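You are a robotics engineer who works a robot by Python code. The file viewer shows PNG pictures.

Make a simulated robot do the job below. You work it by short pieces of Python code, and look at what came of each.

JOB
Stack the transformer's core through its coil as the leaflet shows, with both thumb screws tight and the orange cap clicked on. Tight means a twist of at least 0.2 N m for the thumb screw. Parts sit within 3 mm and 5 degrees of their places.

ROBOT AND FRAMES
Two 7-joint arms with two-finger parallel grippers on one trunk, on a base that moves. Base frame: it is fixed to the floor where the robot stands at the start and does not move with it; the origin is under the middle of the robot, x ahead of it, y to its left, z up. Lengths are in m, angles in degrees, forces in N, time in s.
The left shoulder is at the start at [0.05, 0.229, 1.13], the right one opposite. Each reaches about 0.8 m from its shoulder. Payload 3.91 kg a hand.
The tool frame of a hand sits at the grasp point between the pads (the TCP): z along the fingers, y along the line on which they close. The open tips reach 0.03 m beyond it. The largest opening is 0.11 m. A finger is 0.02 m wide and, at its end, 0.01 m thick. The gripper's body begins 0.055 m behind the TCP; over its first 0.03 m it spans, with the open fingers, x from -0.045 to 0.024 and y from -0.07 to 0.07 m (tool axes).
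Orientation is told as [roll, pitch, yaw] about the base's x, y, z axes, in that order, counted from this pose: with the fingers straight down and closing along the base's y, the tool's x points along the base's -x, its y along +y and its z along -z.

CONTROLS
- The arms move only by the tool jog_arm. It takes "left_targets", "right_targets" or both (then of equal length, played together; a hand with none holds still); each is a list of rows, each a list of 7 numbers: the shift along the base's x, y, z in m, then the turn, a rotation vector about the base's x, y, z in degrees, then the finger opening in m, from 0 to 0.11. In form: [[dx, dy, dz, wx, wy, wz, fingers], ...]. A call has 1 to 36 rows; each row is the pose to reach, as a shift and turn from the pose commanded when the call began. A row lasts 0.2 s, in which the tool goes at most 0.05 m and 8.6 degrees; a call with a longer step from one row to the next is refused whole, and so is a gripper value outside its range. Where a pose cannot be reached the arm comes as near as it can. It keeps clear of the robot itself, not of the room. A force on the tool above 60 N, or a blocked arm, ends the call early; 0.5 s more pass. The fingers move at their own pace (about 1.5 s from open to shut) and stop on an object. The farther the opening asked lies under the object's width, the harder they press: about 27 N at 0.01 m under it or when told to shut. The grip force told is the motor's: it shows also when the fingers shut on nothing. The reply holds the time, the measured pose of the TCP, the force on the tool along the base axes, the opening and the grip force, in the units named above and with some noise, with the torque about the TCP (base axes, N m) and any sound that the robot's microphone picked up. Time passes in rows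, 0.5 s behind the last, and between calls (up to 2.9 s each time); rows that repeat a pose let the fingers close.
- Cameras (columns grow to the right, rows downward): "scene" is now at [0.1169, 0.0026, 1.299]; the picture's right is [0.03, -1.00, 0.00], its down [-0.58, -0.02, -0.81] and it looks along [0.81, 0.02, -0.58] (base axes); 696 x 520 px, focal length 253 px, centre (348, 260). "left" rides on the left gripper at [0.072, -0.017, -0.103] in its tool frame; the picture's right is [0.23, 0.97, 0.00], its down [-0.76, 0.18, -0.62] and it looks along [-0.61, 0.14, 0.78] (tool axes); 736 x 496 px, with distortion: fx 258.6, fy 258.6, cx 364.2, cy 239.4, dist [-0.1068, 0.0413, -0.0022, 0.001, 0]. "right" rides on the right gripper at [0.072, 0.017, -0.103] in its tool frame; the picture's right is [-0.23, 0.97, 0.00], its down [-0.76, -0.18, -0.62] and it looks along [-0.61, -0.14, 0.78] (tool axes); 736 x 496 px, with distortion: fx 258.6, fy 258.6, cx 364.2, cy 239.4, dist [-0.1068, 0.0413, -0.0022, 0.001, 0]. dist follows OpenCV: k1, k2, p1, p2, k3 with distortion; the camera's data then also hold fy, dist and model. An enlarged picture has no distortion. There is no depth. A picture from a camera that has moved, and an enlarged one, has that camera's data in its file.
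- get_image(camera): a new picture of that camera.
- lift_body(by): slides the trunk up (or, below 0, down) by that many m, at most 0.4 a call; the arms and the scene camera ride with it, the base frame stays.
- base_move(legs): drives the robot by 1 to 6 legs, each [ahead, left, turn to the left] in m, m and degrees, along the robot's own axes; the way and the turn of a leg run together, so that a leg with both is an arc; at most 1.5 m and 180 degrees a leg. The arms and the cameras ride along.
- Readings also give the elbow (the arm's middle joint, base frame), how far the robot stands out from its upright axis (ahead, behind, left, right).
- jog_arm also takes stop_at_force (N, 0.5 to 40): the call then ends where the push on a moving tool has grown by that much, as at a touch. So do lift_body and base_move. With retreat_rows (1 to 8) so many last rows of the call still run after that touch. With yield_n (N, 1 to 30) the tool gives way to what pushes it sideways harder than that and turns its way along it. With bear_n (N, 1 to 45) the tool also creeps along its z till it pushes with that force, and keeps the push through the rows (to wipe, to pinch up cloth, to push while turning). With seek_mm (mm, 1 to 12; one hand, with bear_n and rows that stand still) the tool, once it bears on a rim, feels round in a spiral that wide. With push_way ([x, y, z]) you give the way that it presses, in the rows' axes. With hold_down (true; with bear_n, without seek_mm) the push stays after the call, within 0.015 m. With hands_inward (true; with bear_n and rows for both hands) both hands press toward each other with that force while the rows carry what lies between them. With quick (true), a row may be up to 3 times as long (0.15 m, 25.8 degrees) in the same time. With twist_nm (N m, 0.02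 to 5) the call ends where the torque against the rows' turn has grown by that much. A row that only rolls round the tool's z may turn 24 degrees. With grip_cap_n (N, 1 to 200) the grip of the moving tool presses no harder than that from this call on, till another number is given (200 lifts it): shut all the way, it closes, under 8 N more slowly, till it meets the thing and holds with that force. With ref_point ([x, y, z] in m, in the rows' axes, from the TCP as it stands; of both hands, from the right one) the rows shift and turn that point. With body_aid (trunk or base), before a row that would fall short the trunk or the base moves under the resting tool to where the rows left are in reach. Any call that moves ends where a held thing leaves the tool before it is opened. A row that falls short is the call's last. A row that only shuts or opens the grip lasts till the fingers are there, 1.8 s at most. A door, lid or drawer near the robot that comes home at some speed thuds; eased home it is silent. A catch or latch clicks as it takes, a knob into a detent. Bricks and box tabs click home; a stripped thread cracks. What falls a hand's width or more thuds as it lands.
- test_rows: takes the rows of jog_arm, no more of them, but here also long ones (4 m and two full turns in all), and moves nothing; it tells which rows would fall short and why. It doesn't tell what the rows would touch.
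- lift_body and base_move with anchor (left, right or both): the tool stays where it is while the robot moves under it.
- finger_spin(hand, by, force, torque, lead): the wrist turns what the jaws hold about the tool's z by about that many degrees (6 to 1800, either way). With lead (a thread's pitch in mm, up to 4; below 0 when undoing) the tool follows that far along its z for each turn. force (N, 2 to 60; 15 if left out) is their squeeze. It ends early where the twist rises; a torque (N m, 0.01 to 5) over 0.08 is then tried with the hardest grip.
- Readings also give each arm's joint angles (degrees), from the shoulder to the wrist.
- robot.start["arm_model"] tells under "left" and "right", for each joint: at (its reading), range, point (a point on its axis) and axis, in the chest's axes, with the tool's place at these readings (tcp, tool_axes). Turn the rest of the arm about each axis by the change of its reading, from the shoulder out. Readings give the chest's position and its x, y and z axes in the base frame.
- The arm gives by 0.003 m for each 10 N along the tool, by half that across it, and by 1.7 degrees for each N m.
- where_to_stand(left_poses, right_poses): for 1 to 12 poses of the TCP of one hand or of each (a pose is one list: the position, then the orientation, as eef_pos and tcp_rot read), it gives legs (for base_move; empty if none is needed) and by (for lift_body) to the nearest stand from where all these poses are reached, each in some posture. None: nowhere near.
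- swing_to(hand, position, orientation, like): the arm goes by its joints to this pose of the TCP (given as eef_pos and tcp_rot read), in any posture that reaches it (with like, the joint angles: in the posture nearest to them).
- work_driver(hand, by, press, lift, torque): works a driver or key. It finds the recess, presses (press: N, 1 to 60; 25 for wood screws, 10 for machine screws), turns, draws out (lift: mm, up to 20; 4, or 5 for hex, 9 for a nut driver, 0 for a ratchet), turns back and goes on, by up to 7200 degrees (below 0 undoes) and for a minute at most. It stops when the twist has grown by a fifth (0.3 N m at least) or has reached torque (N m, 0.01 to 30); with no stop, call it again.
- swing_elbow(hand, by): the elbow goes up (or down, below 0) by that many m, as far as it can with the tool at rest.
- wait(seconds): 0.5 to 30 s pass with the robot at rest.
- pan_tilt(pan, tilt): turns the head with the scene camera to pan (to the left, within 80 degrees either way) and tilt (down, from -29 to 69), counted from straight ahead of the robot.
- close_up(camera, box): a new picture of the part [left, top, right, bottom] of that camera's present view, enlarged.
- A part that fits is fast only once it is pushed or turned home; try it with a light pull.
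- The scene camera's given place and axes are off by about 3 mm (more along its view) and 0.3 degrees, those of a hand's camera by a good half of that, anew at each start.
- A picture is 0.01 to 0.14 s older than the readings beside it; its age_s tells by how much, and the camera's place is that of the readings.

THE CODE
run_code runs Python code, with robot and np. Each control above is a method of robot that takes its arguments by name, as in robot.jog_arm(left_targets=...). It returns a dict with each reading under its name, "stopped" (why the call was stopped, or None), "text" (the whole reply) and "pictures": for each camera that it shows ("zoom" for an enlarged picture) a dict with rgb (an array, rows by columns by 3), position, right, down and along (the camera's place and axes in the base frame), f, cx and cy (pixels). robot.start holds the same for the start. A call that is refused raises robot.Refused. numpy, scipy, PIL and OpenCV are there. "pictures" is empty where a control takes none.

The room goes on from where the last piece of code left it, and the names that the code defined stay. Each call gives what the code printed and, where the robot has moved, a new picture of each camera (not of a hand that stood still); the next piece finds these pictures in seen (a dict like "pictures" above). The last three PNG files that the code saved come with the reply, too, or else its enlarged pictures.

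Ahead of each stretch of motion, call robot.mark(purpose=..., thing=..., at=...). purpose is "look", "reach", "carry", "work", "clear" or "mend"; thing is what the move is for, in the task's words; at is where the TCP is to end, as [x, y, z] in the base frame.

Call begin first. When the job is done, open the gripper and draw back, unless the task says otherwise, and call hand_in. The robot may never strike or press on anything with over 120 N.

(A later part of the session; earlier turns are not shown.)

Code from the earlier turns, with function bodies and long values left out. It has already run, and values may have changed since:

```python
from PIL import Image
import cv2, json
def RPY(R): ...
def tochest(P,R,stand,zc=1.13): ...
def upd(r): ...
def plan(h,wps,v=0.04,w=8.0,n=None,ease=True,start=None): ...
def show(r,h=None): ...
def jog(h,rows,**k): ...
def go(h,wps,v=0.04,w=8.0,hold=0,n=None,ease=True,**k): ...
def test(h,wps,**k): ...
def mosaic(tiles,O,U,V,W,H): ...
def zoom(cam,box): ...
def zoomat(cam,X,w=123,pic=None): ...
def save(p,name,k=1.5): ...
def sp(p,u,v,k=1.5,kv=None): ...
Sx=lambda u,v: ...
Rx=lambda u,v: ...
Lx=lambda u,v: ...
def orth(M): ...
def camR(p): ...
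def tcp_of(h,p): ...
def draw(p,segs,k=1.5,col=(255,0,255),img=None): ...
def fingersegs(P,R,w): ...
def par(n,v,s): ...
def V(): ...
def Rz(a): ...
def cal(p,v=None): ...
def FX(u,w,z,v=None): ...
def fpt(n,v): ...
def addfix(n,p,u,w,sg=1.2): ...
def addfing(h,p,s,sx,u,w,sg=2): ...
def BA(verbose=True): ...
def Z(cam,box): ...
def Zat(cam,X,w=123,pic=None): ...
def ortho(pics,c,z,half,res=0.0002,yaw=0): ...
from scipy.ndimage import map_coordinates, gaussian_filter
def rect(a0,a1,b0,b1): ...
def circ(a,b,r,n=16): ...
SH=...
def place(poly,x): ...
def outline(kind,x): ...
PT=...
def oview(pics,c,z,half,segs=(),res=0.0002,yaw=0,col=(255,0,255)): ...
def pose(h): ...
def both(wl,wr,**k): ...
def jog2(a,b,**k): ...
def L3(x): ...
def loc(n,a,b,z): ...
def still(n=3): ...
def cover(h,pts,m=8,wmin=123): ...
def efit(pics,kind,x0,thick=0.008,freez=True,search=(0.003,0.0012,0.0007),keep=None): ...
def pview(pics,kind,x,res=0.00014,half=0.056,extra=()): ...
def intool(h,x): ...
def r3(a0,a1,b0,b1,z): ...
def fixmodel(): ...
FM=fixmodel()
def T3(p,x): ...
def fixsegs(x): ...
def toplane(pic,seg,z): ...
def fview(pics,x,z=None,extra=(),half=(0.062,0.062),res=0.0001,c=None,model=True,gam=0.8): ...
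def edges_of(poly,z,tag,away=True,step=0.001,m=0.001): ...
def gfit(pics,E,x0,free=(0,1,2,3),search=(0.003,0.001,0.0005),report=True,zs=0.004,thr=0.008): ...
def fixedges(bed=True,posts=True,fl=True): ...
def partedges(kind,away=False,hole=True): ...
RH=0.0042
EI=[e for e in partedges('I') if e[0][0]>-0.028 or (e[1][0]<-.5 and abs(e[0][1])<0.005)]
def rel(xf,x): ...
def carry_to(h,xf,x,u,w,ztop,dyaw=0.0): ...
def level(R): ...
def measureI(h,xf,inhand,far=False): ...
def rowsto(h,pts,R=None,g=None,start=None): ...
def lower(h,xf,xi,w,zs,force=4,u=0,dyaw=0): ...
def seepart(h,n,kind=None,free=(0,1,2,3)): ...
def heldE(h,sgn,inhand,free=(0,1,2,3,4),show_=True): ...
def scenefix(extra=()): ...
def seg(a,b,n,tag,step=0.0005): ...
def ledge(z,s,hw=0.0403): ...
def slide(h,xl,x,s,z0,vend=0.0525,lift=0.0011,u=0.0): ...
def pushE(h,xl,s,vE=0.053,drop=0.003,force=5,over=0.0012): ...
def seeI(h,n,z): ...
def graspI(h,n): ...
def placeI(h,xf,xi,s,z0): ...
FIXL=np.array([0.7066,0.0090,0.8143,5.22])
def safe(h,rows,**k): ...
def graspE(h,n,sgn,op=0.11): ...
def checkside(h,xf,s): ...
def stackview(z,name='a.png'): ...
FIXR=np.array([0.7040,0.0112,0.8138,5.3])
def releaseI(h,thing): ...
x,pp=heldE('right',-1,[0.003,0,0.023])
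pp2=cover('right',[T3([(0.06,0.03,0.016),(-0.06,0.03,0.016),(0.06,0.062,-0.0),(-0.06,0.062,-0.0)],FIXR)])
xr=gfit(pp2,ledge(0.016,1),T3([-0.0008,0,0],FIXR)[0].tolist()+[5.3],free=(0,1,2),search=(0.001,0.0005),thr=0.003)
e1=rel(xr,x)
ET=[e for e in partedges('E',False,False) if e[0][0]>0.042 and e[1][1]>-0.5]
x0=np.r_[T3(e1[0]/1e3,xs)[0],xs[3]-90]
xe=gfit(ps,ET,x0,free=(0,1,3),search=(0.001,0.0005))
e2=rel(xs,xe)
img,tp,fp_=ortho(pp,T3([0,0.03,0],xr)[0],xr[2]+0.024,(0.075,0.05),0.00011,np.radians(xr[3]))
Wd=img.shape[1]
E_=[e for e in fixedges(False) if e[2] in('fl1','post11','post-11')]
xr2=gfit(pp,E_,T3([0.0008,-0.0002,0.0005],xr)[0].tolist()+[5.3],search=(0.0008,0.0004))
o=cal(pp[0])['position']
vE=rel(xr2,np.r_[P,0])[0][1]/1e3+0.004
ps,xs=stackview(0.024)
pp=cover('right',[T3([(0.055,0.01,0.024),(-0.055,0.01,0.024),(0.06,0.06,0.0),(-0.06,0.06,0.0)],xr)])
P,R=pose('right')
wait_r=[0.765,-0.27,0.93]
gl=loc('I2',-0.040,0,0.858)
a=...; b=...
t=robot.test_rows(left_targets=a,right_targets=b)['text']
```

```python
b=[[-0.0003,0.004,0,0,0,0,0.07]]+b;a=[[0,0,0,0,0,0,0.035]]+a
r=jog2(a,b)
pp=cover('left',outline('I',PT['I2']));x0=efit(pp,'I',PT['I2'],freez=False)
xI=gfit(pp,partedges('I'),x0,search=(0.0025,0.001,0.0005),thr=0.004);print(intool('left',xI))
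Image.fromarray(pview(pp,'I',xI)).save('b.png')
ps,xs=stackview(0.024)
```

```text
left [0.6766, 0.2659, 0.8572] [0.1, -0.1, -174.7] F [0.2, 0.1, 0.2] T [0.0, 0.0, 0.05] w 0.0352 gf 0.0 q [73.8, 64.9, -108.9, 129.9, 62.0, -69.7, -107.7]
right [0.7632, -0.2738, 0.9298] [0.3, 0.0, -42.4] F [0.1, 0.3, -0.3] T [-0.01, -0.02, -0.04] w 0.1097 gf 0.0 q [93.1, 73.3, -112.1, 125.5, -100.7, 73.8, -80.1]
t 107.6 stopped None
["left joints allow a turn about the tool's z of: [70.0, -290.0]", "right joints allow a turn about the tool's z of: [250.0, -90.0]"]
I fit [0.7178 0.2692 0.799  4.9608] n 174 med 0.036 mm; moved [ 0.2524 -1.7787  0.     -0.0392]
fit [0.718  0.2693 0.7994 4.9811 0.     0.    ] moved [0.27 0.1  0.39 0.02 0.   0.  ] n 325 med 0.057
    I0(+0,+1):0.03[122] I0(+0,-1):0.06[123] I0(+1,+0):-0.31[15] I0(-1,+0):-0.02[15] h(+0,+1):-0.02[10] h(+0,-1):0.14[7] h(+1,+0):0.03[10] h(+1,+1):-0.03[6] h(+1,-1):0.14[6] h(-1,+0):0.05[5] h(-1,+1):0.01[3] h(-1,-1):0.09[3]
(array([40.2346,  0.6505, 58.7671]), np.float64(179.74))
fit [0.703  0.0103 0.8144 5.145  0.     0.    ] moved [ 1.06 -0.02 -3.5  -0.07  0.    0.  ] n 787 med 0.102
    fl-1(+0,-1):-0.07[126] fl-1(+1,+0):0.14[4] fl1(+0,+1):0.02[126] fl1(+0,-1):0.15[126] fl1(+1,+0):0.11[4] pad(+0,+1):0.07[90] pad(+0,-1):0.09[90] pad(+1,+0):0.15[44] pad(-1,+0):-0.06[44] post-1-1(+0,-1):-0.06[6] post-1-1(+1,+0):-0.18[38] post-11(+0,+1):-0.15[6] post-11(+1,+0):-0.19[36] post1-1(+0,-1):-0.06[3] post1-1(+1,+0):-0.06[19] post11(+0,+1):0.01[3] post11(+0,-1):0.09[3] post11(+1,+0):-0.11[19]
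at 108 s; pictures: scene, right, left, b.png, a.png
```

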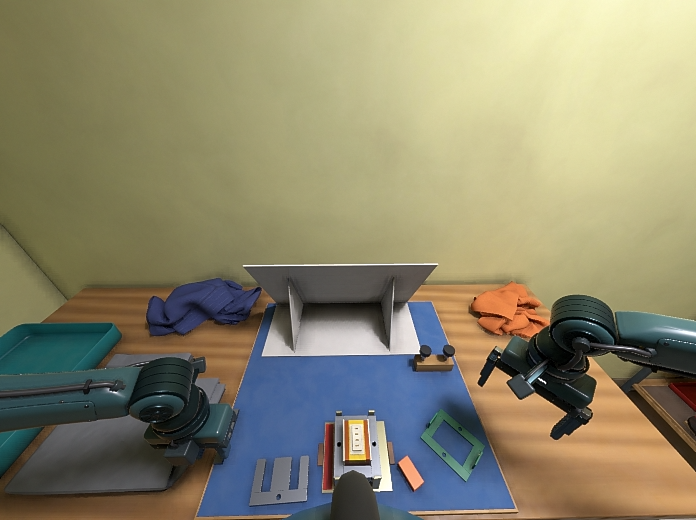

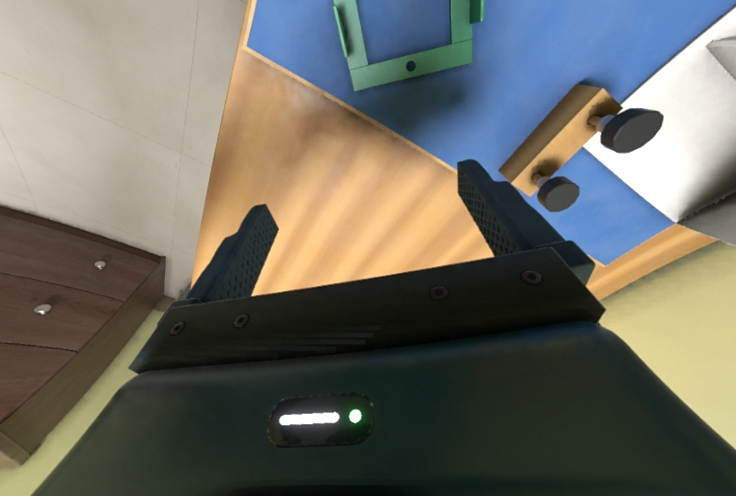

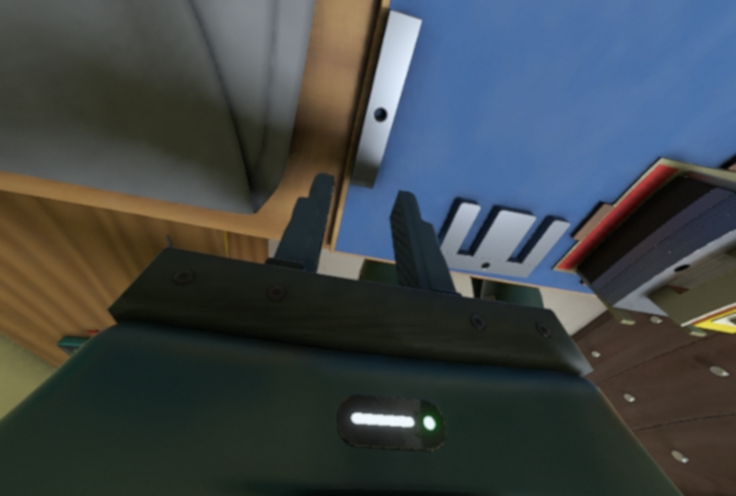

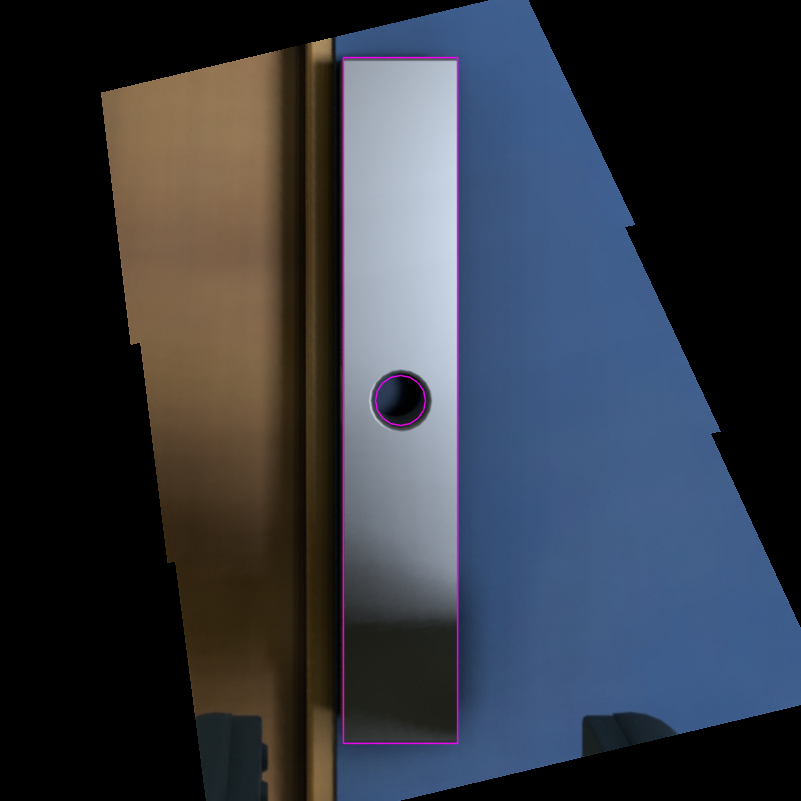

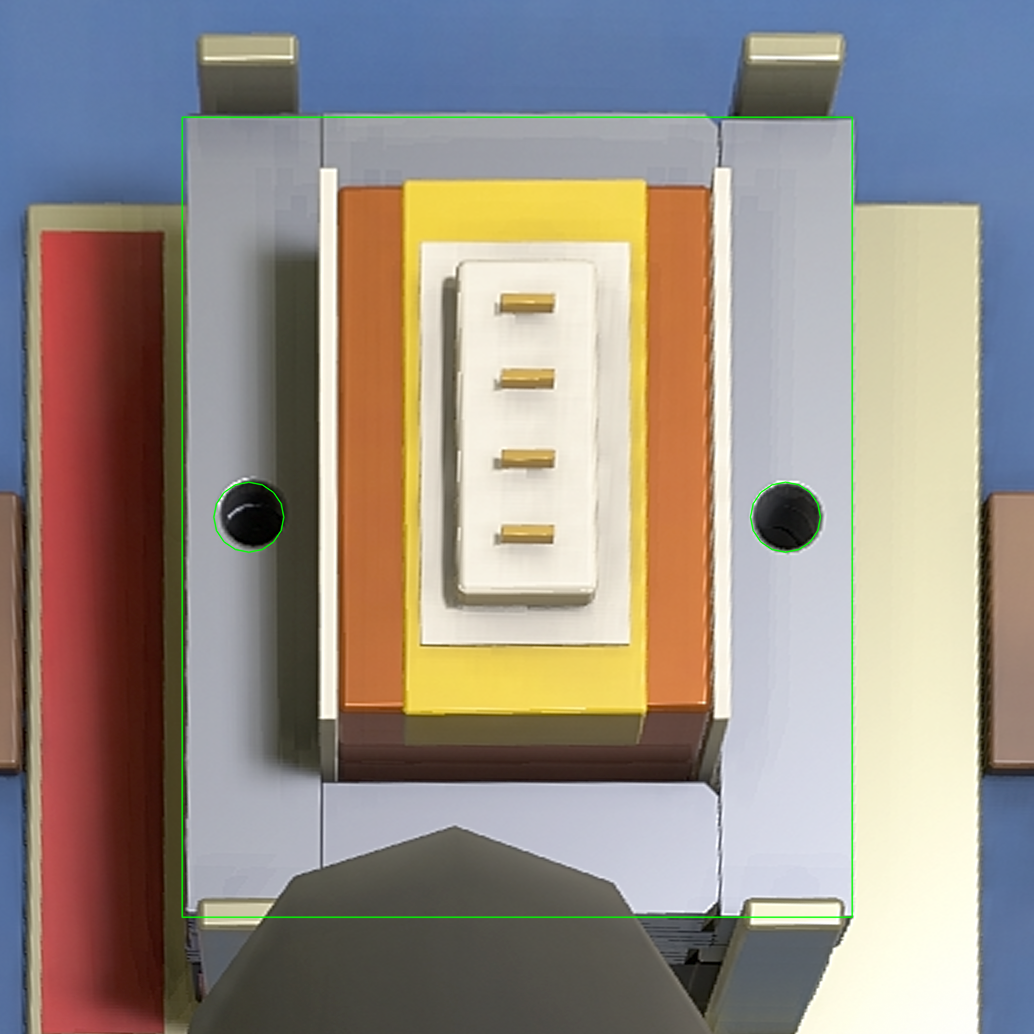

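```python
PT['I2']=list(xI)
robot.mark(purpose='reach',thing='fourth I plate of the core',at=L3(loc('I2',-0.0437,0,0.822)))
graspI('left','I2');ih=np.array([0.0435,0,0.023])
P,R=pose('left');pre=T3([-0.0437,0.0365,0.0364+0.008+0.030],FIXL)[0]
robot.mark(purpose='carry',thing='fourth I plate of the core',at=L3(T3([-0.0437,0.0323,0.055],FIXL)[0]))
wps=[(P+[0,-0.002,0.025],None,None),([0.664,0.17,0.885],[0,0,FIXL[3]-180],None),(pre+[0,0.025,0.007],None,None),(pre,None,None)]
r=safe('left',plan('left',wps,v=0.035))
xl,xi,pF=measureI('left',FIXL,ih)
```

```text
left [0.6736, 0.2646, 0.8223] [0.1, -0.3, -175.4] F [-0.6, 0.8, 0.1] T [0.02, -0.01, -0.04] w 0.0153 gf 26.6 q [69.2, 62.4, -110.7, 126.0, 56.9, -65.9, -106.8]
t 109.5 stopped None
["left joints allow a turn about the tool's z of: [80.0, -290.0]"]
tool (array([44.0807, -0.881 , 23.0547]), np.float64(-179.72)) [-0.0003 -0.0007  0.0001]
left [0.6586, 0.0431, 0.8888] [0.1, -0.3, -174.7] F [0.1, -0.2, -0.8] T [-0.04, 0.01, -0.02] w 0.0152 gf 26.6 q [72.3, 19.2, -101.9, 123.5, 66.4, -84.9, -71.8]
t 111.8 stopped None
["left joints allow a turn about the tool's z of: [110.0, -260.0]"]
fit [0.7051 0.0085 0.8146 5.4099 0.     0.    ] moved [ 0.04 -0.48 -0.04  0.62  0.    0.  ] n 647 med 0.055
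    fl-1(+0,-1):0.05[202] fl-1(+1,+0):-0.00[2] fl1(+0,-1):-0.19[10] fl1(+1,+0):0.10[8] fl1(-1,+0):-0.16[2] pad(+0,+1):0.00[68] pad(+0,-1):-0.29[182] pad(+1,+0):-0.01[61] pad(-1,+0):0.01[52] post-1-1(-1,+0):-0.04[38] post-11(+0,-1):-0.41[3] post-11(-1,+0):-0.14[2] post1-1(+1,+0):-0.12[17]
fit [0.7039 0.0477 0.8669 5.54   0.     0.    ] moved [0.86 0.3  0.48 0.22 0.   0.  ] n 350 med 0.034
    I0(+0,+1):0.04[112] I0(+0,-1):0.00[170] I0(-1,+0):-0.10[9] h(+0,+1):0.02[10] h(+0,-1):0.04[10] h(+1,+0):0.01[6] h(+1,+1):-0.01[5] h(+1,-1):0.03[6] h(-1,+0):0.05[10] h(-1,+1):0.05[6] h(-1,-1):0.01[6]
in tool (array([44.3798, -0.2214, 22.519 ]), np.float64(-179.78)) in fixture (array([ 2.46, 39.1 , 52.36]), np.float64(0.13))
at 112 s; pictures: scene, left, a.png
```

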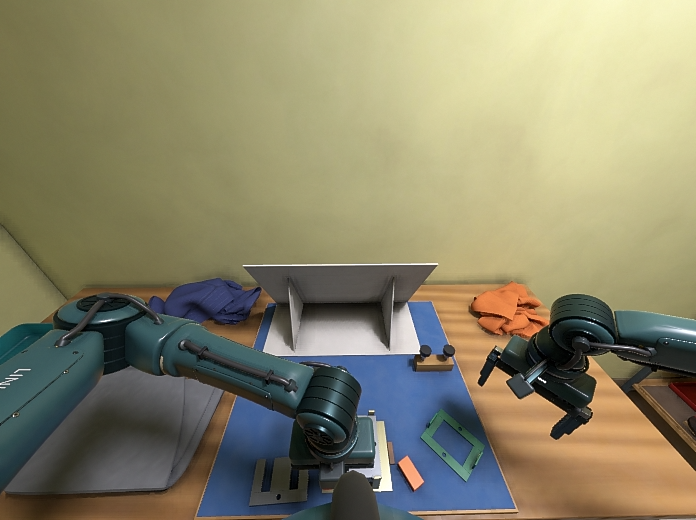

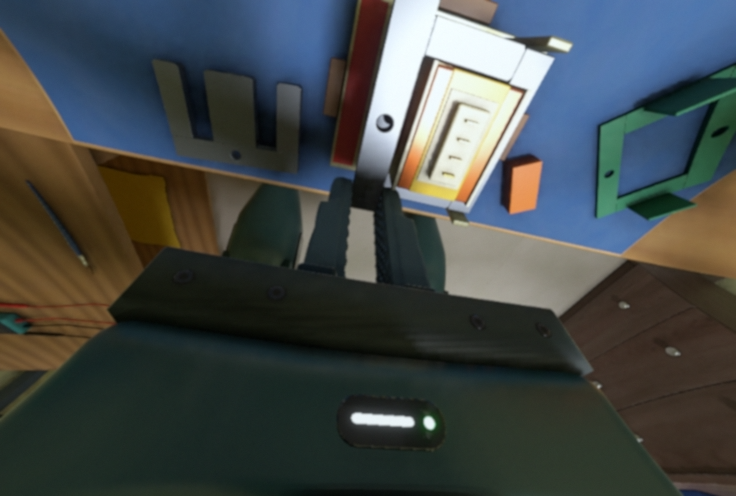

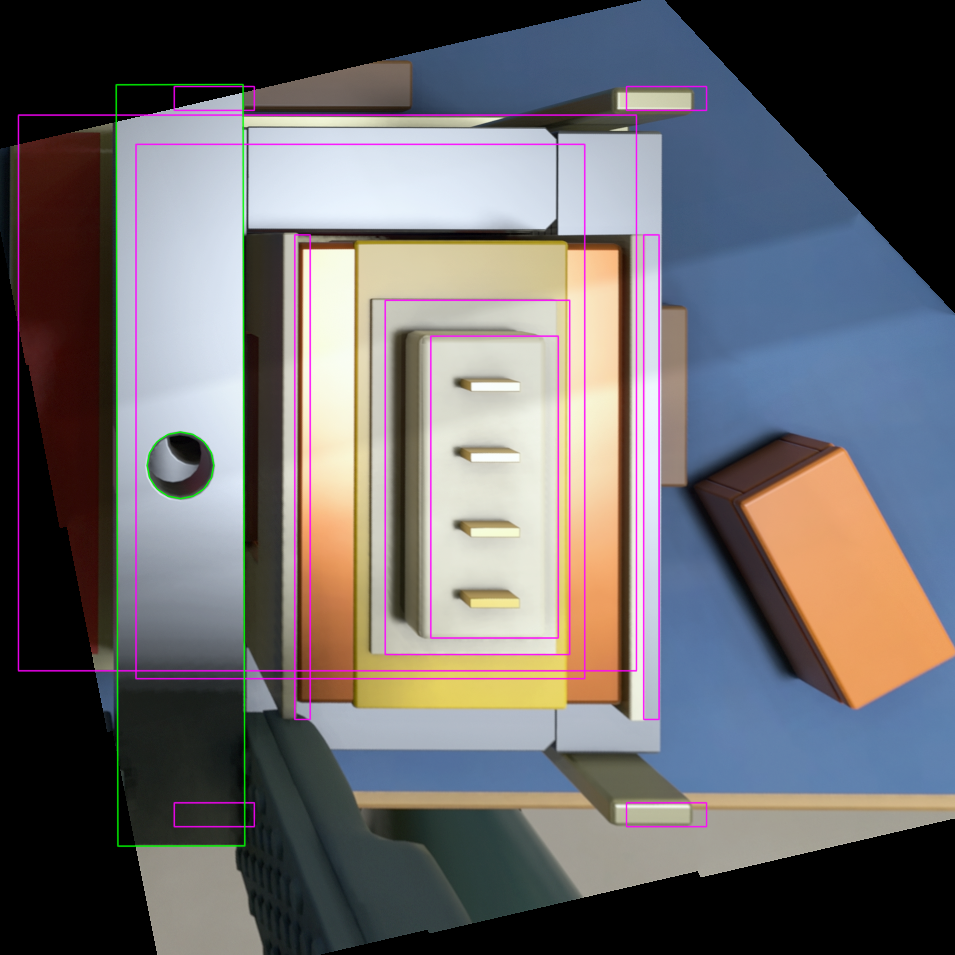

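```python
def coarse(pics,E,x,rng=0.004,dzs=(-0.0015,0,0.0015)):
    x=np.array(x,float);pts=np.array([e[0] for e in E]);nr=np.array([e[1] for e in E]);aw=np.array([e[3] for e in E])
    o=cal(pics[0])['position'];Q=Rz(np.radians(x[3]));X=pts@Q.T+x[:3];N=nr@Q.T;dv=o-X;k=((dv*N).sum(1)/np.linalg.norm(dv,axis=1)<0.02)|~aw
    pts,nr=pts[k],nr[k];z=x[2]+np.median(pts[:,2]);res=0.00012
    img,tp,_=ortho(pics,x,z,(0.07,0.07),res,np.radians(x[3]));val=cv2.erode((img.sum(2)>0).astype(np.uint8),np.ones((11,11)))
    l=cv2.GaussianBlur(np.log(img.astype(np.float32)+25),(0,0),1.3);gu=np.minimum(np.linalg.norm(np.gradient(l,axis=0),axis=2),0.06)*val;gv=np.minimum(np.linalg.norm(np.gradient(l,axis=1),axis=2),0.06)*val
    isu=np.abs(nr[:,0])>0.7;best=(-1,None);ds=np.arange(-rng,rng+1e-9,0.00015)
    for dz in dzs:
        sc=[]
        for ax,m,g in((0,isu,gu),(1,~isu,gv)):
            s=[]
            for d in ds:
                off=np.zeros(3);off[ax]=d;off[2]=dz;px=tp(toplane(pics[0],(pts[m]+off)@Q.T+x[:3],z));s.append(map_coordinates(g,[px[:,1],px[:,0]],order=1).sum())
            sc.append((max(s),ds[int(np.argmax(s))]))
        tot=sc[0][0]+sc[1][0]
        if tot>best[0]: best=(tot,[sc[0][1],sc[1][1],dz])
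    return np.r_[T3(best[1],x)[0],x[3]]
def fitfix(pF,xf,E=None):
    E=E or fixedges(False);x0=np.array(xf,float);x0[3]=5.25
    return gfit(pF,E,coarse(pF,E,x0,dzs=np.arange(-0.002,0.0021,0.001)),search=(0.0005,0.0004))
def measureI(h,xf,inhand,zs=0.0002):
    P,R=pose(h)
    pts=[T3(FM['pad'],xf),T3(FM['fl1'],xf),T3(FM['fl-1'],xf),[P+R@[-0.008,0,0.023]],[P+R@[0.09,0.01,0.023]],[P+R@[0.09,-0.01,0.023]]]+[T3(FM[k],xf) for k in FM if k.startswith('post')]
    pF=cover(h,pts);xf=fitfix(pF,xf)
    x0=np.r_[P+R@inhand,RPY(R)[2]+180];xi=gfit(pF,EI,x0,search=(0.001,0.0006,0.0004),zs=zs);print('in tool',intool(h,xi),'in fixture',rel(xf,xi))
    Image.fromarray(fview(pF,xf,extra=[T3(np.c_[np.array(p),np.zeros(len(p))],xi) for p in SH['I']+[circ(0,0,RH)]],res=0.00013)).save('a.png')
    return xf,xi,pF
xl,xi,pF=measureI('left',FIXL,[0.0442,0,0.023])
```

```text
fit [0.7049 0.0101 0.8142 5.2764 0.     0.    ] moved [ 0.03 -0.02 -0.09  0.03  0.    0.  ] n 885 med 0.037
    fl-1(+0,-1):-0.04[160] fl-1(+1,+0):0.24[4] fl-1(-1,+0):0.13[6] fl1(+0,-1):0.08[170] fl1(+1,+0):0.24[8] fl1(-1,+0):0.03[2] pad(+0,+1):0.04[153] pad(+0,-1):0.00[183] pad(+1,+0):0.03[63] pad(-1,+0):0.05[56] post-1-1(+0,-1):0.00[9] post-1-1(-1,+0):0.01[40] post-11(+0,-1):-0.24[3] post1-1(+0,-1):-0.07[3] post1-1(+1,+0):0.04[19] post11(+0,-1):-0.12[6]
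fit [0.7039 0.0477 0.8669 5.5461 0.     0.    ] moved [0.15 0.23 0.45 0.22 0.   0.  ] n 350 med 0.039
    I0(+0,+1):0.04[112] I0(+0,-1):0.00[170] I0(-1,+0):-0.11[9] h(+0,+1):0.00[10] h(+0,-1):0.04[10] h(+1,+0):-0.02[6] h(+1,+1):0.00[5] h(+1,-1):0.04[6] h(-1,+0):0.04[10] h(-1,+1):0.04[6] h(-1,-1):-0.00[6]
in tool (array([44.3698, -0.2166, 22.5483]), np.float64(-179.78)) in fixture (array([ 2.43, 37.51, 52.68]), np.float64(0.27))
at 112 s; pictures: a.png
```

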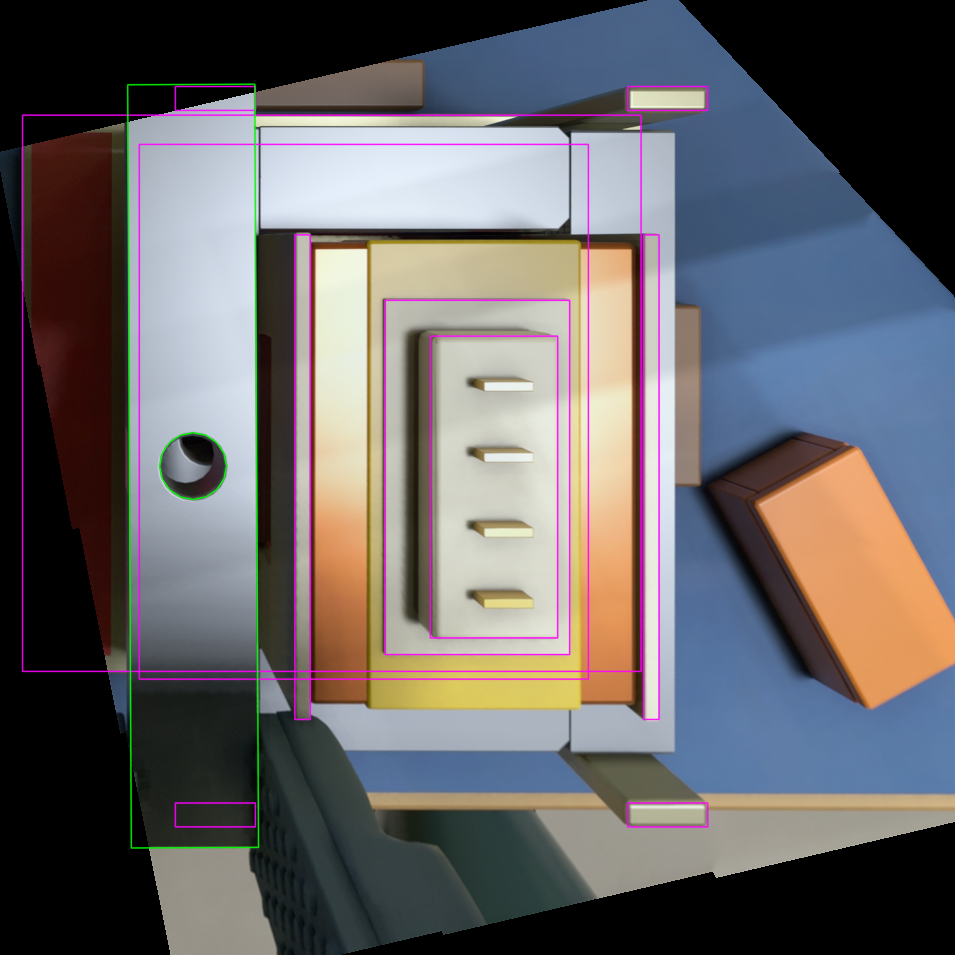

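```python
xl,xi,ok=placeI('left',xl,xi,1,0.024)
```

```text
left [0.6581, 0.0365, 0.8816] [0.1, 0.3, -174.7] F [0.2, 1.3, -0.1] T [-0.03, 0.06, -0.02] w 0.0152 gf 26.9 q [71.5, 18.0, -102.6, 122.8, 65.0, -84.8, -70.9]
t 112.6 stopped None
["left joints allow a turn about the tool's z of: [110.0, -260.0]"]
fit [0.7078 0.009  0.8154 5.1465 0.     0.    ] moved [ 0.12  0.17  0.22 -0.1   0.    0.  ] n 893 med 0.042
    fl-1(+0,-1):-0.00[168] fl-1(+1,+0):0.24[4] fl-1(-1,+0):0.13[4] fl1(+0,-1):0.06[184] fl1(+1,+0):0.06[4] fl1(-1,+0):0.19[2] pad(+0,+1):0.07[142] pad(+0,-1):0.00[178] pad(+1,+0):0.04[51] pad(-1,+0):0.09[76] post-1-1(+0,-1):-0.07[6] post-1-1(-1,+0):-0.04[52] post1-1(+0,-1):-0.29[3] post1-1(+1,+0):0.11[19]
fit [0.7043 0.042  0.8617 5.4741 0.     0.    ] moved [-0.01 -0.    0.03  0.24  0.    0.  ] n 373 med 0.043
    I0(+0,+1):0.01[109] I0(+0,-1):0.04[191] I0(-1,+0):-0.25[9] h(+0,+1):0.02[10] h(+0,-1):0.07[10] h(+1,+0):0.03[10] h(+1,+1):-0.00[6] h(+1,-1):0.03[6] h(-1,+0):0.04[10] h(-1,+1):0.04[6] h(-1,-1):0.04[6]
in tool (array([44.3636, -0.216 , 22.5179]), np.float64(-179.76)) in fixture (array([-0.47, 33.12, 46.3 ]), np.float64(0.33))
left [0.6572, 0.0374, 0.8704] [0.0, 0.2, -175.2] F [0.3, 0.1, 0.8] T [0.05, 0.04, 0.02] w 0.0152 gf 27.1 q [70.4, 17.9, -103.9, 121.6, 63.4, -83.6, -71.9]
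t 114.9 stopped stopped in row 9 (left hand): the force on the tool changed by as much as was asked; the commanded pose now lies on the row's line, as far along as the tool got
["left joints allow a turn about the tool's z of: [110.0, -270.0]", "stopped in row 9 (left hand): the force on the tool changed by as much as was asked; the commanded pose now lies on the row's line, as far along as the tool got"]
fit [0.7072 0.0093 0.8153 5.1611 0.     0.    ] moved [-0.03 -0.   -0.15 -0.09  0.    0.  ] n 697 med 0.039
    fl-1(+0,-1):0.01[152] fl-1(+1,+0):-0.02[2] fl-1(-1,+0):0.17[2] fl1(+0,-1):0.04[137] fl1(+1,+0):0.02[4] fl1(-1,+0):0.19[2] pad(+0,+1):0.08[133] pad(+0,-1):0.01[106] pad(+1,+0):0.02[35] pad(-1,+0):0.11[46] post-1-1(+0,-1):-0.03[3] post-1-1(-1,+0):-0.05[31] post-11(+0,-1):-0.00[3] post-11(-1,+0):-0.16[19] post1-1(+0,-1):-0.03[3] post1-1(+1,+0):0.06[19]
fit [0.7037 0.0417 0.848  5.0114 0.     0.    ] moved [-0.14 -0.07 -0.62  0.21  0.    0.  ] n 316 med 0.04
    I0(+0,+1):0.04[102] I0(+0,-1):0.00[141] I0(-1,+0):-0.11[9] h(+0,+1):-0.04[10] h(+0,-1):0.04[10] h(+1,+0):-0.00[10] h(+1,+1):-0.04[6] h(+1,-1):0.04[6] h(-1,+0):0.04[10] h(-1,+1):0.00[6] h(-1,-1):0.08[6]
in tool (array([44.2274, -0.1622, 23.1649]), np.float64(-179.79)) in fixture (array([-0.48, 32.5 , 32.77]), np.float64(-0.15))
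at 115 s; pictures: scene, left, a.png
```

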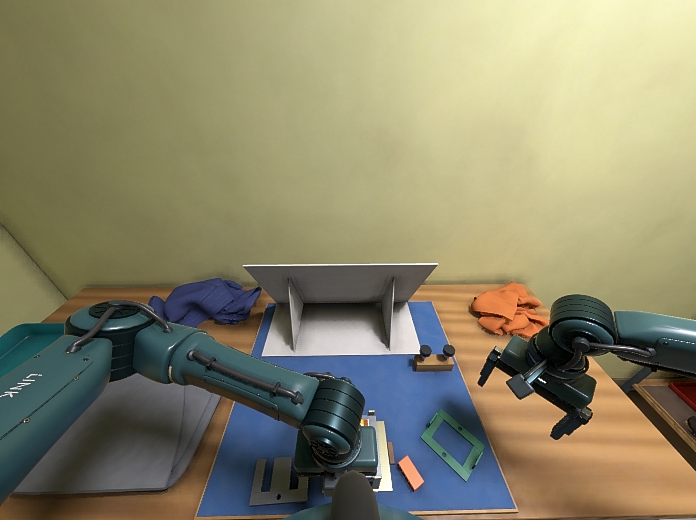

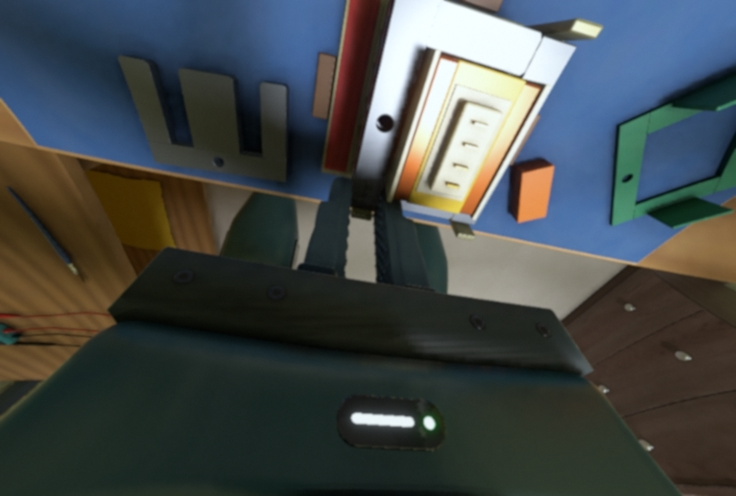

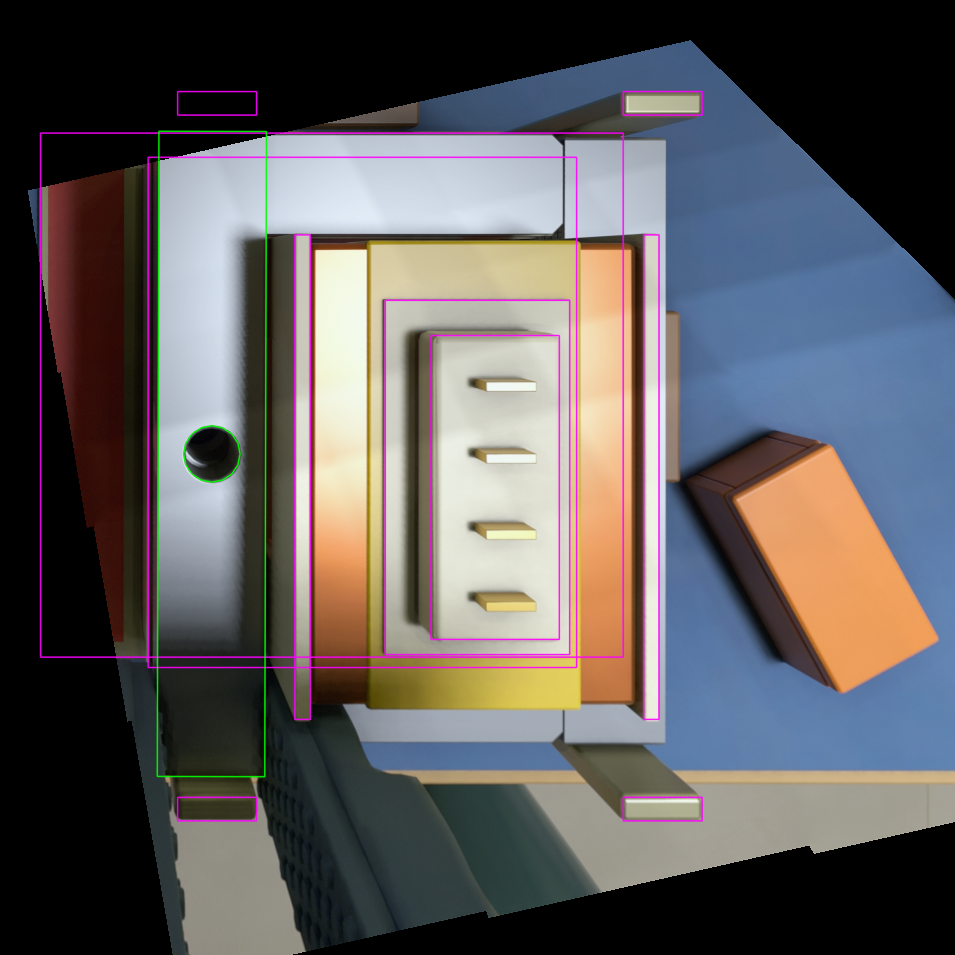

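```python
FIXL=np.array([0.7063,0.0095,0.8147,5.22])
releaseI('left','fourth I plate of the core')
PT['E1']=[0.6325,0.1385,0.799,7.5];g=loc('E1',0.003,0,0.855);P,R=pose('left')
robot.mark(purpose='reach',thing='fourth E plate of the core',at=L3(loc('E1',0.003,0,0.822)))
r=safe('left',plan('left',[([0.648,0.085,0.908],None,0.106),(g+[0.001,-0.002,0.03],[0,0,-172.5],None),(g,None,None)],v=0.025))
pE,xE=seepart('left','E1');PT['E1']=list(xE);print(intool('left',xE))
Image.fromarray(pview(pE,'E',xE)).save('a.png')
```

```text
left [0.6569, 0.0375, 0.9037] [0.0, 0.2, -175.2] F [0.0, 0.8, 0.6] T [0.01, -0.01, 0.01] w 0.0304 gf 0.2 q [73.5, 18.3, -100.3, 124.9, 68.1, -86.7, -70.6]
t 116.4 stopped None
["left joints allow a turn about the tool's z of: [110.0, -260.0]"]
left [0.6317, 0.1384, 0.8528] [-0.2, -0.1, -173.0] F [0.4, -1.0, 0.6] T [-0.01, -0.02, -0.02] w 0.1057 gf 0.1 q [68.6, 38.9, -109.2, 133.7, 54.9, -79.7, -76.0]
t 118.2 stopped None
["left joints allow a turn about the tool's z of: [120.0, -280.0]"]
E fit [0.6342 0.1385 0.7997 7.6389] n 631 med 0.021 mm; moved [1.7025 0.0363 0.7469 0.1389]
fit [0.6342 0.1385 0.7998 7.6606 0.     0.    ] moved [ 0.01 -0.    0.02  0.02  0.    0.  ] n 731 med 0.037
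    E0(+0,+1):-0.00[237] E0(+0,-1):0.00[274] E0(-1,+0):-0.01[133] h(+0,+1):-0.10[10] h(+0,-1):-0.14[14] h(+1,+0):-0.19[9] h(+1,+1):-0.07[6] h(+1,-1):-0.16[6] h(-1,+0):0.19[20] h(-1,+1):0.24[10] h(-1,-1):0.19[12]
(array([-0.4097,  0.5589, 54.0139]), np.float64(-179.49))
at 118 s; pictures: scene, left, a.png
```

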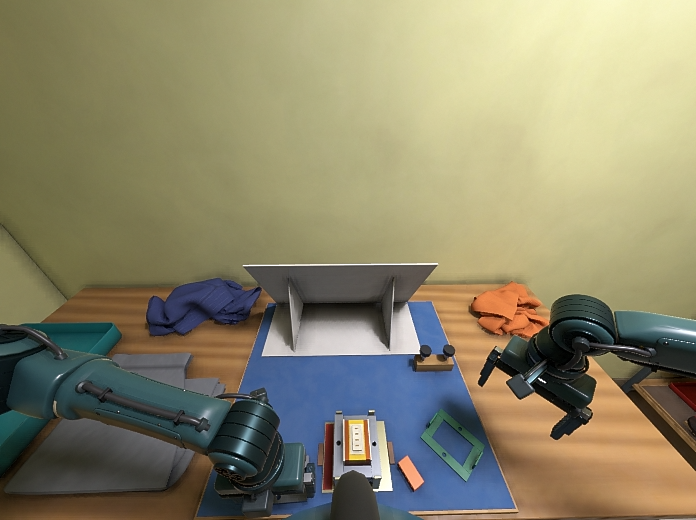

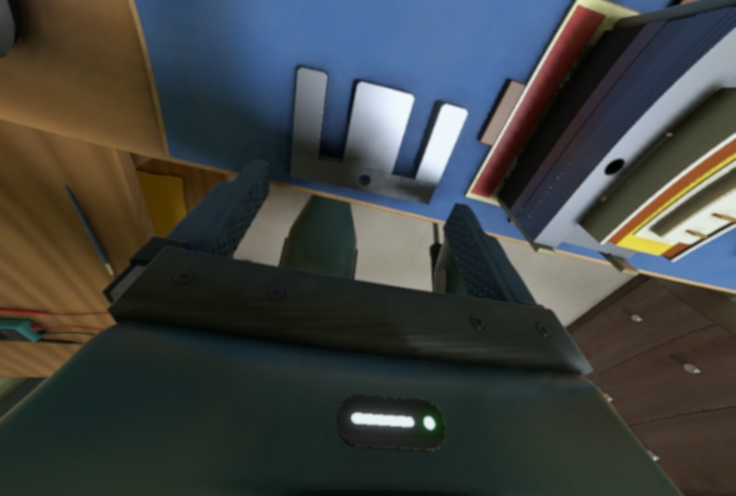

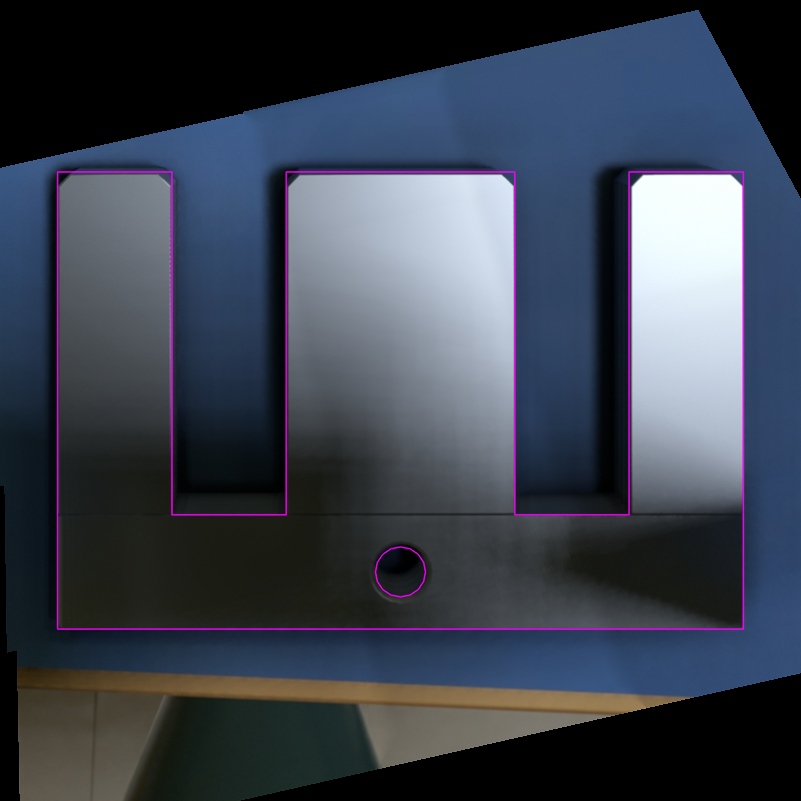

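```python
x,pp=graspE('left','E1',1,0.106)
P,R=pose('left');x[:3]=P+R@[-0.003,0,0.023];x[3]=RPY(R)[2]+180
Pt,Rt=carry_to('left',FIXL,x,0,-(0.046+0.056),0.032+0.0035,dyaw=90);Rt=level(Rt)
robot.mark(purpose='carry',thing='fourth E plate of the core',at=L3(T3([0,-0.05,0.055],FIXL)[0]))
wps=[(P+[0.002,0.001,0.035],None,None),([0.66,0.125,0.915],[0,0,-163],None),([0.70,-0.01,0.927],[0,0,-115],None),(Pt+[0,-0.003,0.035],Rt,None),(Pt,None,None)]
r=safe('left',plan('left',wps,v=0.03))
x,pp=heldE('left',1,[-0.003,0,0.023])
pF=cover('left',[T3(FM[k],FIXL) for k in('post1-1','post-1-1','fl-1','pad')]+[T3(r3(-.05,.05,-.042,-.02,0.024),FIXL)])
Ef=[e for e in fixedges(False) if e[2] in('post1-1','post-1-1','fl-1') or (e[2]=='pad' and e[0][1]<-0.003)]
xl=fitfix(pF,FIXL,Ef)
xI_=gfit(pF,partedges('I'),np.r_[T3([-0.0003,-0.0322,0.0243],xl)[0],xl[3]],search=(0.0008,0.0004))
print('ledge I in fixture',rel(xl,xI_),'E in fixture',rel(xl,x))
Image.fromarray(fview(pF,xl,z=xl[2]+0.024,c=T3([0,-0.03,0],xl)[0],half=(0.075,0.035),res=0.0001,gam=0.7,extra=outline('E',x[:4])+outline('I',xI_))).transpose(Image.ROTATE_90).save('a.png')
```

```text
left [0.6349, 0.1381, 0.8216] [0.3, -0.1, -172.4] F [0.5, 1.4, 0.2] T [-0.12, 0.02, 0.05] w 0.096 gf 26.8 q [65.3, 38.4, -111.2, 129.4, 50.8, -76.2, -76.9]
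t 120.1 stopped None
["left joints allow a turn about the tool's z of: [120.0, -310.0]"]
fit [0.6356 0.1387 0.8017 7.8012 0.1675 0.    ] moved [ 0.47  0.25  0.23 -0.    0.17  0.  ] n 409 med 0.039
    E0(+0,+1):-0.00[132] E0(+0,-1):-0.00[154] E0(-1,+0):-0.04[91] h(+0,+1):-0.12[5] h(+0,-1):0.03[5] h(+1,+0):-0.12[5] h(+1,+1):-0.08[3] h(+1,-1):-0.08[3] h(-1,+0):0.27[5] h(-1,+1):0.24[3] h(-1,-1):0.27[3]
in tool (array([-2.5003, -0.1847, 22.6697]), np.float64(180.0)) pitch 0.17
left [0.7132, -0.0907, 0.8713] [0.2, -0.4, -84.9] F [-0.2, -0.2, -2.7] T [-0.08, 0.02, 0.05] w 0.096 gf 26.9 q [63.8, -4.1, -93.3, 92.2, 63.6, -89.5, 8.1]
t 123.8 stopped None
["left joints allow a turn about the tool's z of: [180.0, -190.0]"]
fit [ 0.7149 -0.0928  0.8487 95.3798 -0.3843  0.    ] moved [-0.08 -0.13 -0.43  0.03 -0.38  0.  ] n 408 med 0.038
    E0(+0,+1):0.00[132] E0(+0,-1):-0.00[153] E0(-1,+0):0.00[91] h(+0,+1):-0.08[5] h(+0,-1):-0.04[5] h(+1,+0):-0.04[5] h(+1,+1):-0.04[3] h(+1,-1):0.12[3] h(-1,+0):0.00[5] h(-1,+1):0.08[3] h(-1,-1):0.08[3]
in tool (array([-3.1175, -0.0891, 23.4339]), np.float64(-179.97)) pitch -0.38
fit [0.7068 0.0108 0.8141 5.2726 0.     0.    ] moved [ 0.22  0.19 -0.63  0.02  0.    0.  ] n 224 med 0.029
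    fl-1(+0,+1):0.03[129] fl-1(+1,+0):0.23[4] fl-1(-1,+0):0.34[2] pad(+0,-1):0.12[30] pad(+1,+0):0.12[4] post-1-1(+0,+1):0.08[3] post-1-1(+0,-1):-0.07[6] post-1-1(-1,+0):-0.00[21] post1-1(+0,+1):0.14[3] post1-1(+0,-1):0.27[3] post1-1(+1,+0):-0.02[19]
fit [ 0.7087 -0.0217  0.8406  5.3245  0.      0.    ] moved [-0.78 -0.47  2.23  0.05  0.    0.  ] n 496 med 0.044
    I0(+0,+1):0.03[203] I0(+0,-1):0.01[203] I0(+1,+0):-0.07[18] I0(-1,+0):0.01[15] h(+0,+1):-0.06[10] h(+0,-1):0.15[10] h(+1,+0):0.23[7] h(+1,+1):0.16[6] h(+1,-1):0.25[2] h(-1,+0):-0.03[10] h(-1,+1):0.15[6] h(-1,-1):-0.08[6]
ledge I in fixture (array([ -1.12, -32.6 ,  26.53]), np.float64(0.05)) E in fixture (array([  -1.38, -103.98,   34.67]), np.float64(90.11))
at 124 s; pictures: scene, left, b.png, a.png
```

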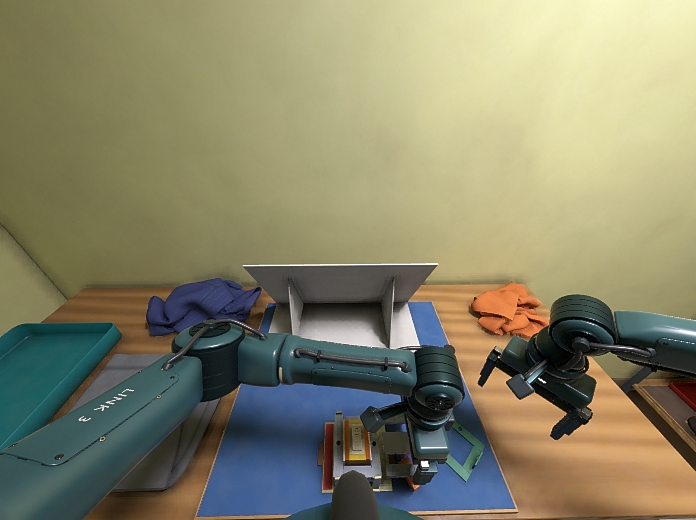

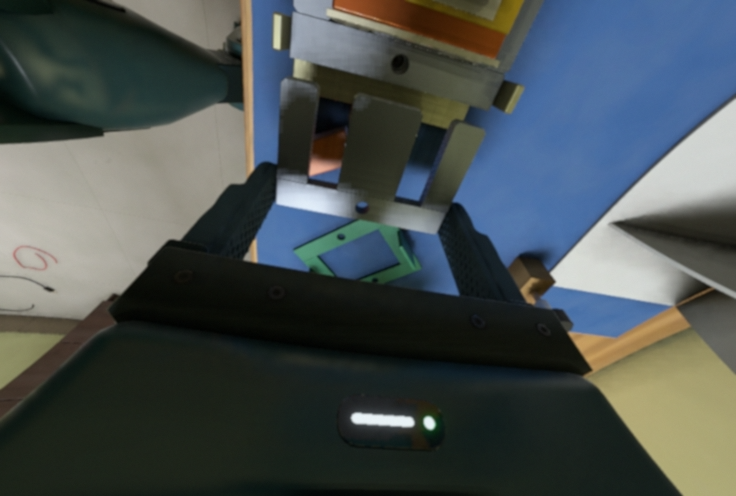

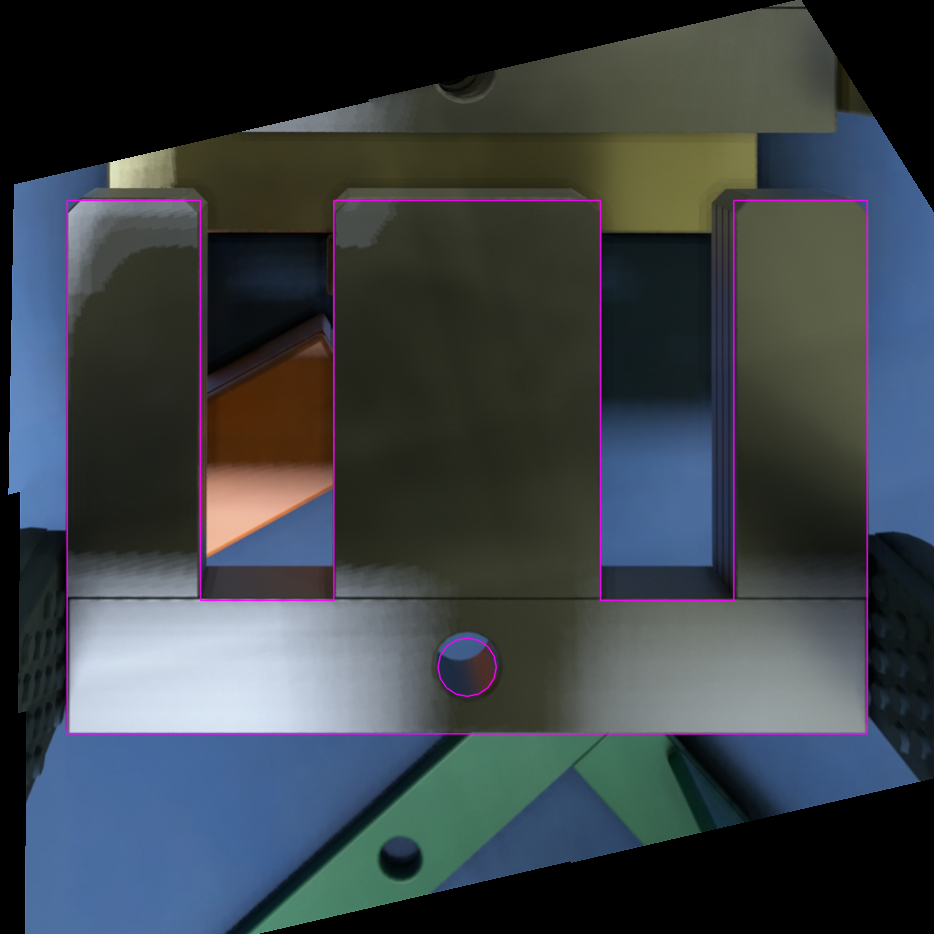

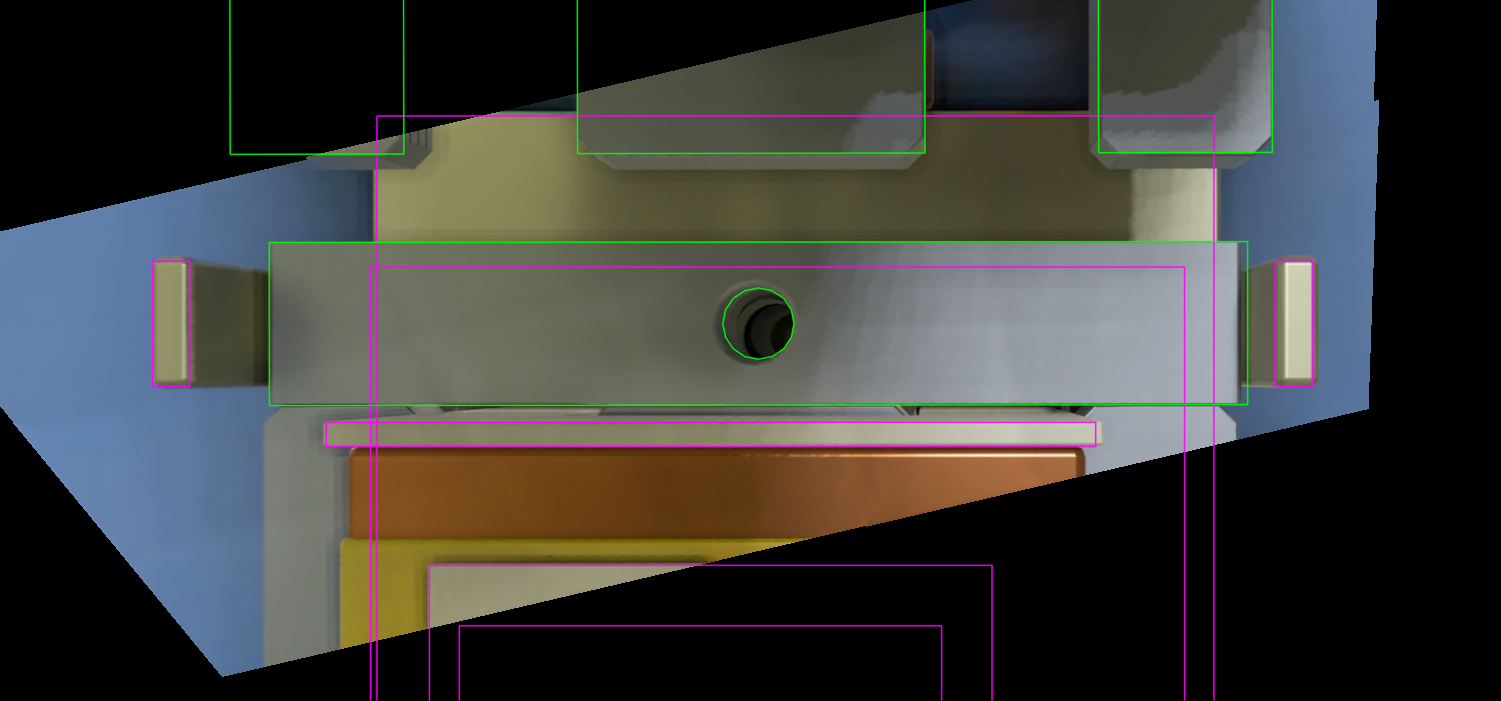

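```python
zt=rel(xl,x)[0][2]/1e3
path=[(0.103,zt+0.0004),(0.101,zt+0.0006),(0.097,zt+0.0006),(0.092,zt+0.0006),(0.0875,zt+0.0006)]+[(0.087,zt+0.0003-0.0005*i) for i in range(8)]
Rt=level(carry_to('left',xl,x,0,-0.087,zt,90)[1])
r=jog('left',rowsto('left',[carry_to('left',xl,x,0,-w,z,90)[0] for w,z in path],Rt),stop_at_force=2.0)
x,pp=heldE('left',1,[-0.003,0,0.023],show_=False)
pF=cover('left',[T3(FM[k],FIXL) for k in('post1-1','post-1-1','fl-1','pad')]+[T3(r3(-.05,.05,-.05,-.02,0.024),FIXL)])
Ef=[e for e in fixedges(False) if e[2] in('post1-1','post-1-1','fl-1','pad')]
xl=fitfix(pF,xl,Ef);print('E in fixture',rel(xl,x))
Image.fromarray(fview(pF,xl,z=xl[2]+0.032,c=T3([0,-0.03,0],xl)[0],half=(0.075,0.035),res=0.0001,gam=0.7,extra=outline('E',x[:4]))).transpose(Image.ROTATE_90).save('a.png')
```

```text
left [0.7115, -0.0729, 0.8711] [-0.3, 0.0, -84.9] F [0.9, -0.9, -2.1] T [-0.04, 0.03, -0.01] w 0.096 gf 27.2 q [63.8, -1.1, -93.1, 95.0, 64.0, -89.9, 7.9]
t 126.3 stopped stopped in row 10 (left hand): the force on the tool changed by as much as was asked; the commanded pose now lies on the row's line, as far along as the tool got
["left joints allow a turn about the tool's z of: [180.0, -190.0]", "stopped in row 10 (left hand): the force on the tool changed by as much as was asked; the commanded pose now lies on the row's line, as far along as the tool got"]
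fit [ 0.7147 -0.0763  0.8473 95.4774 -0.9167  0.    ] moved [-0.   -0.26 -0.63  0.25 -0.92  0.  ] n 410 med 0.042
    E0(+0,+1):0.00[134] E0(+0,-1):-0.00[153] E0(-1,+0):-0.00[91] h(+0,+1):-0.04[5] h(+0,-1):-0.08[5] h(+1,+0):-0.00[5] h(+1,+1):-0.00[3] h(+1,-1):0.08[3] h(-1,+0):-0.04[5] h(-1,+1):0.08[3] h(-1,-1):0.09[3]
in tool (array([-3.2597, -0.0221, 23.634 ]), np.float64(-179.75)) pitch -0.92
fit [0.7068 0.0095 0.8141 5.1103 0.     0.    ] moved [ 0.14  0.03  0.08 -0.14  0.    0.  ] n 491 med 0.042
    fl-1(+0,-1):-0.04[206] fl-1(+1,+0):0.22[4] fl-1(-1,+0):0.17[4] pad(+0,-1):0.05[162] pad(+1,+0):0.09[32] pad(-1,+0):0.18[20] post-1-1(+0,-1):-0.23[6] post-1-1(-1,+0):0.01[35] post1-1(+0,-1):0.07[3] post1-1(+1,+0):-0.02[19]
E in fixture (array([  0.25, -86.18,  33.17]), np.float64(90.37))
at 126 s; pictures: scene, left, a.png
```

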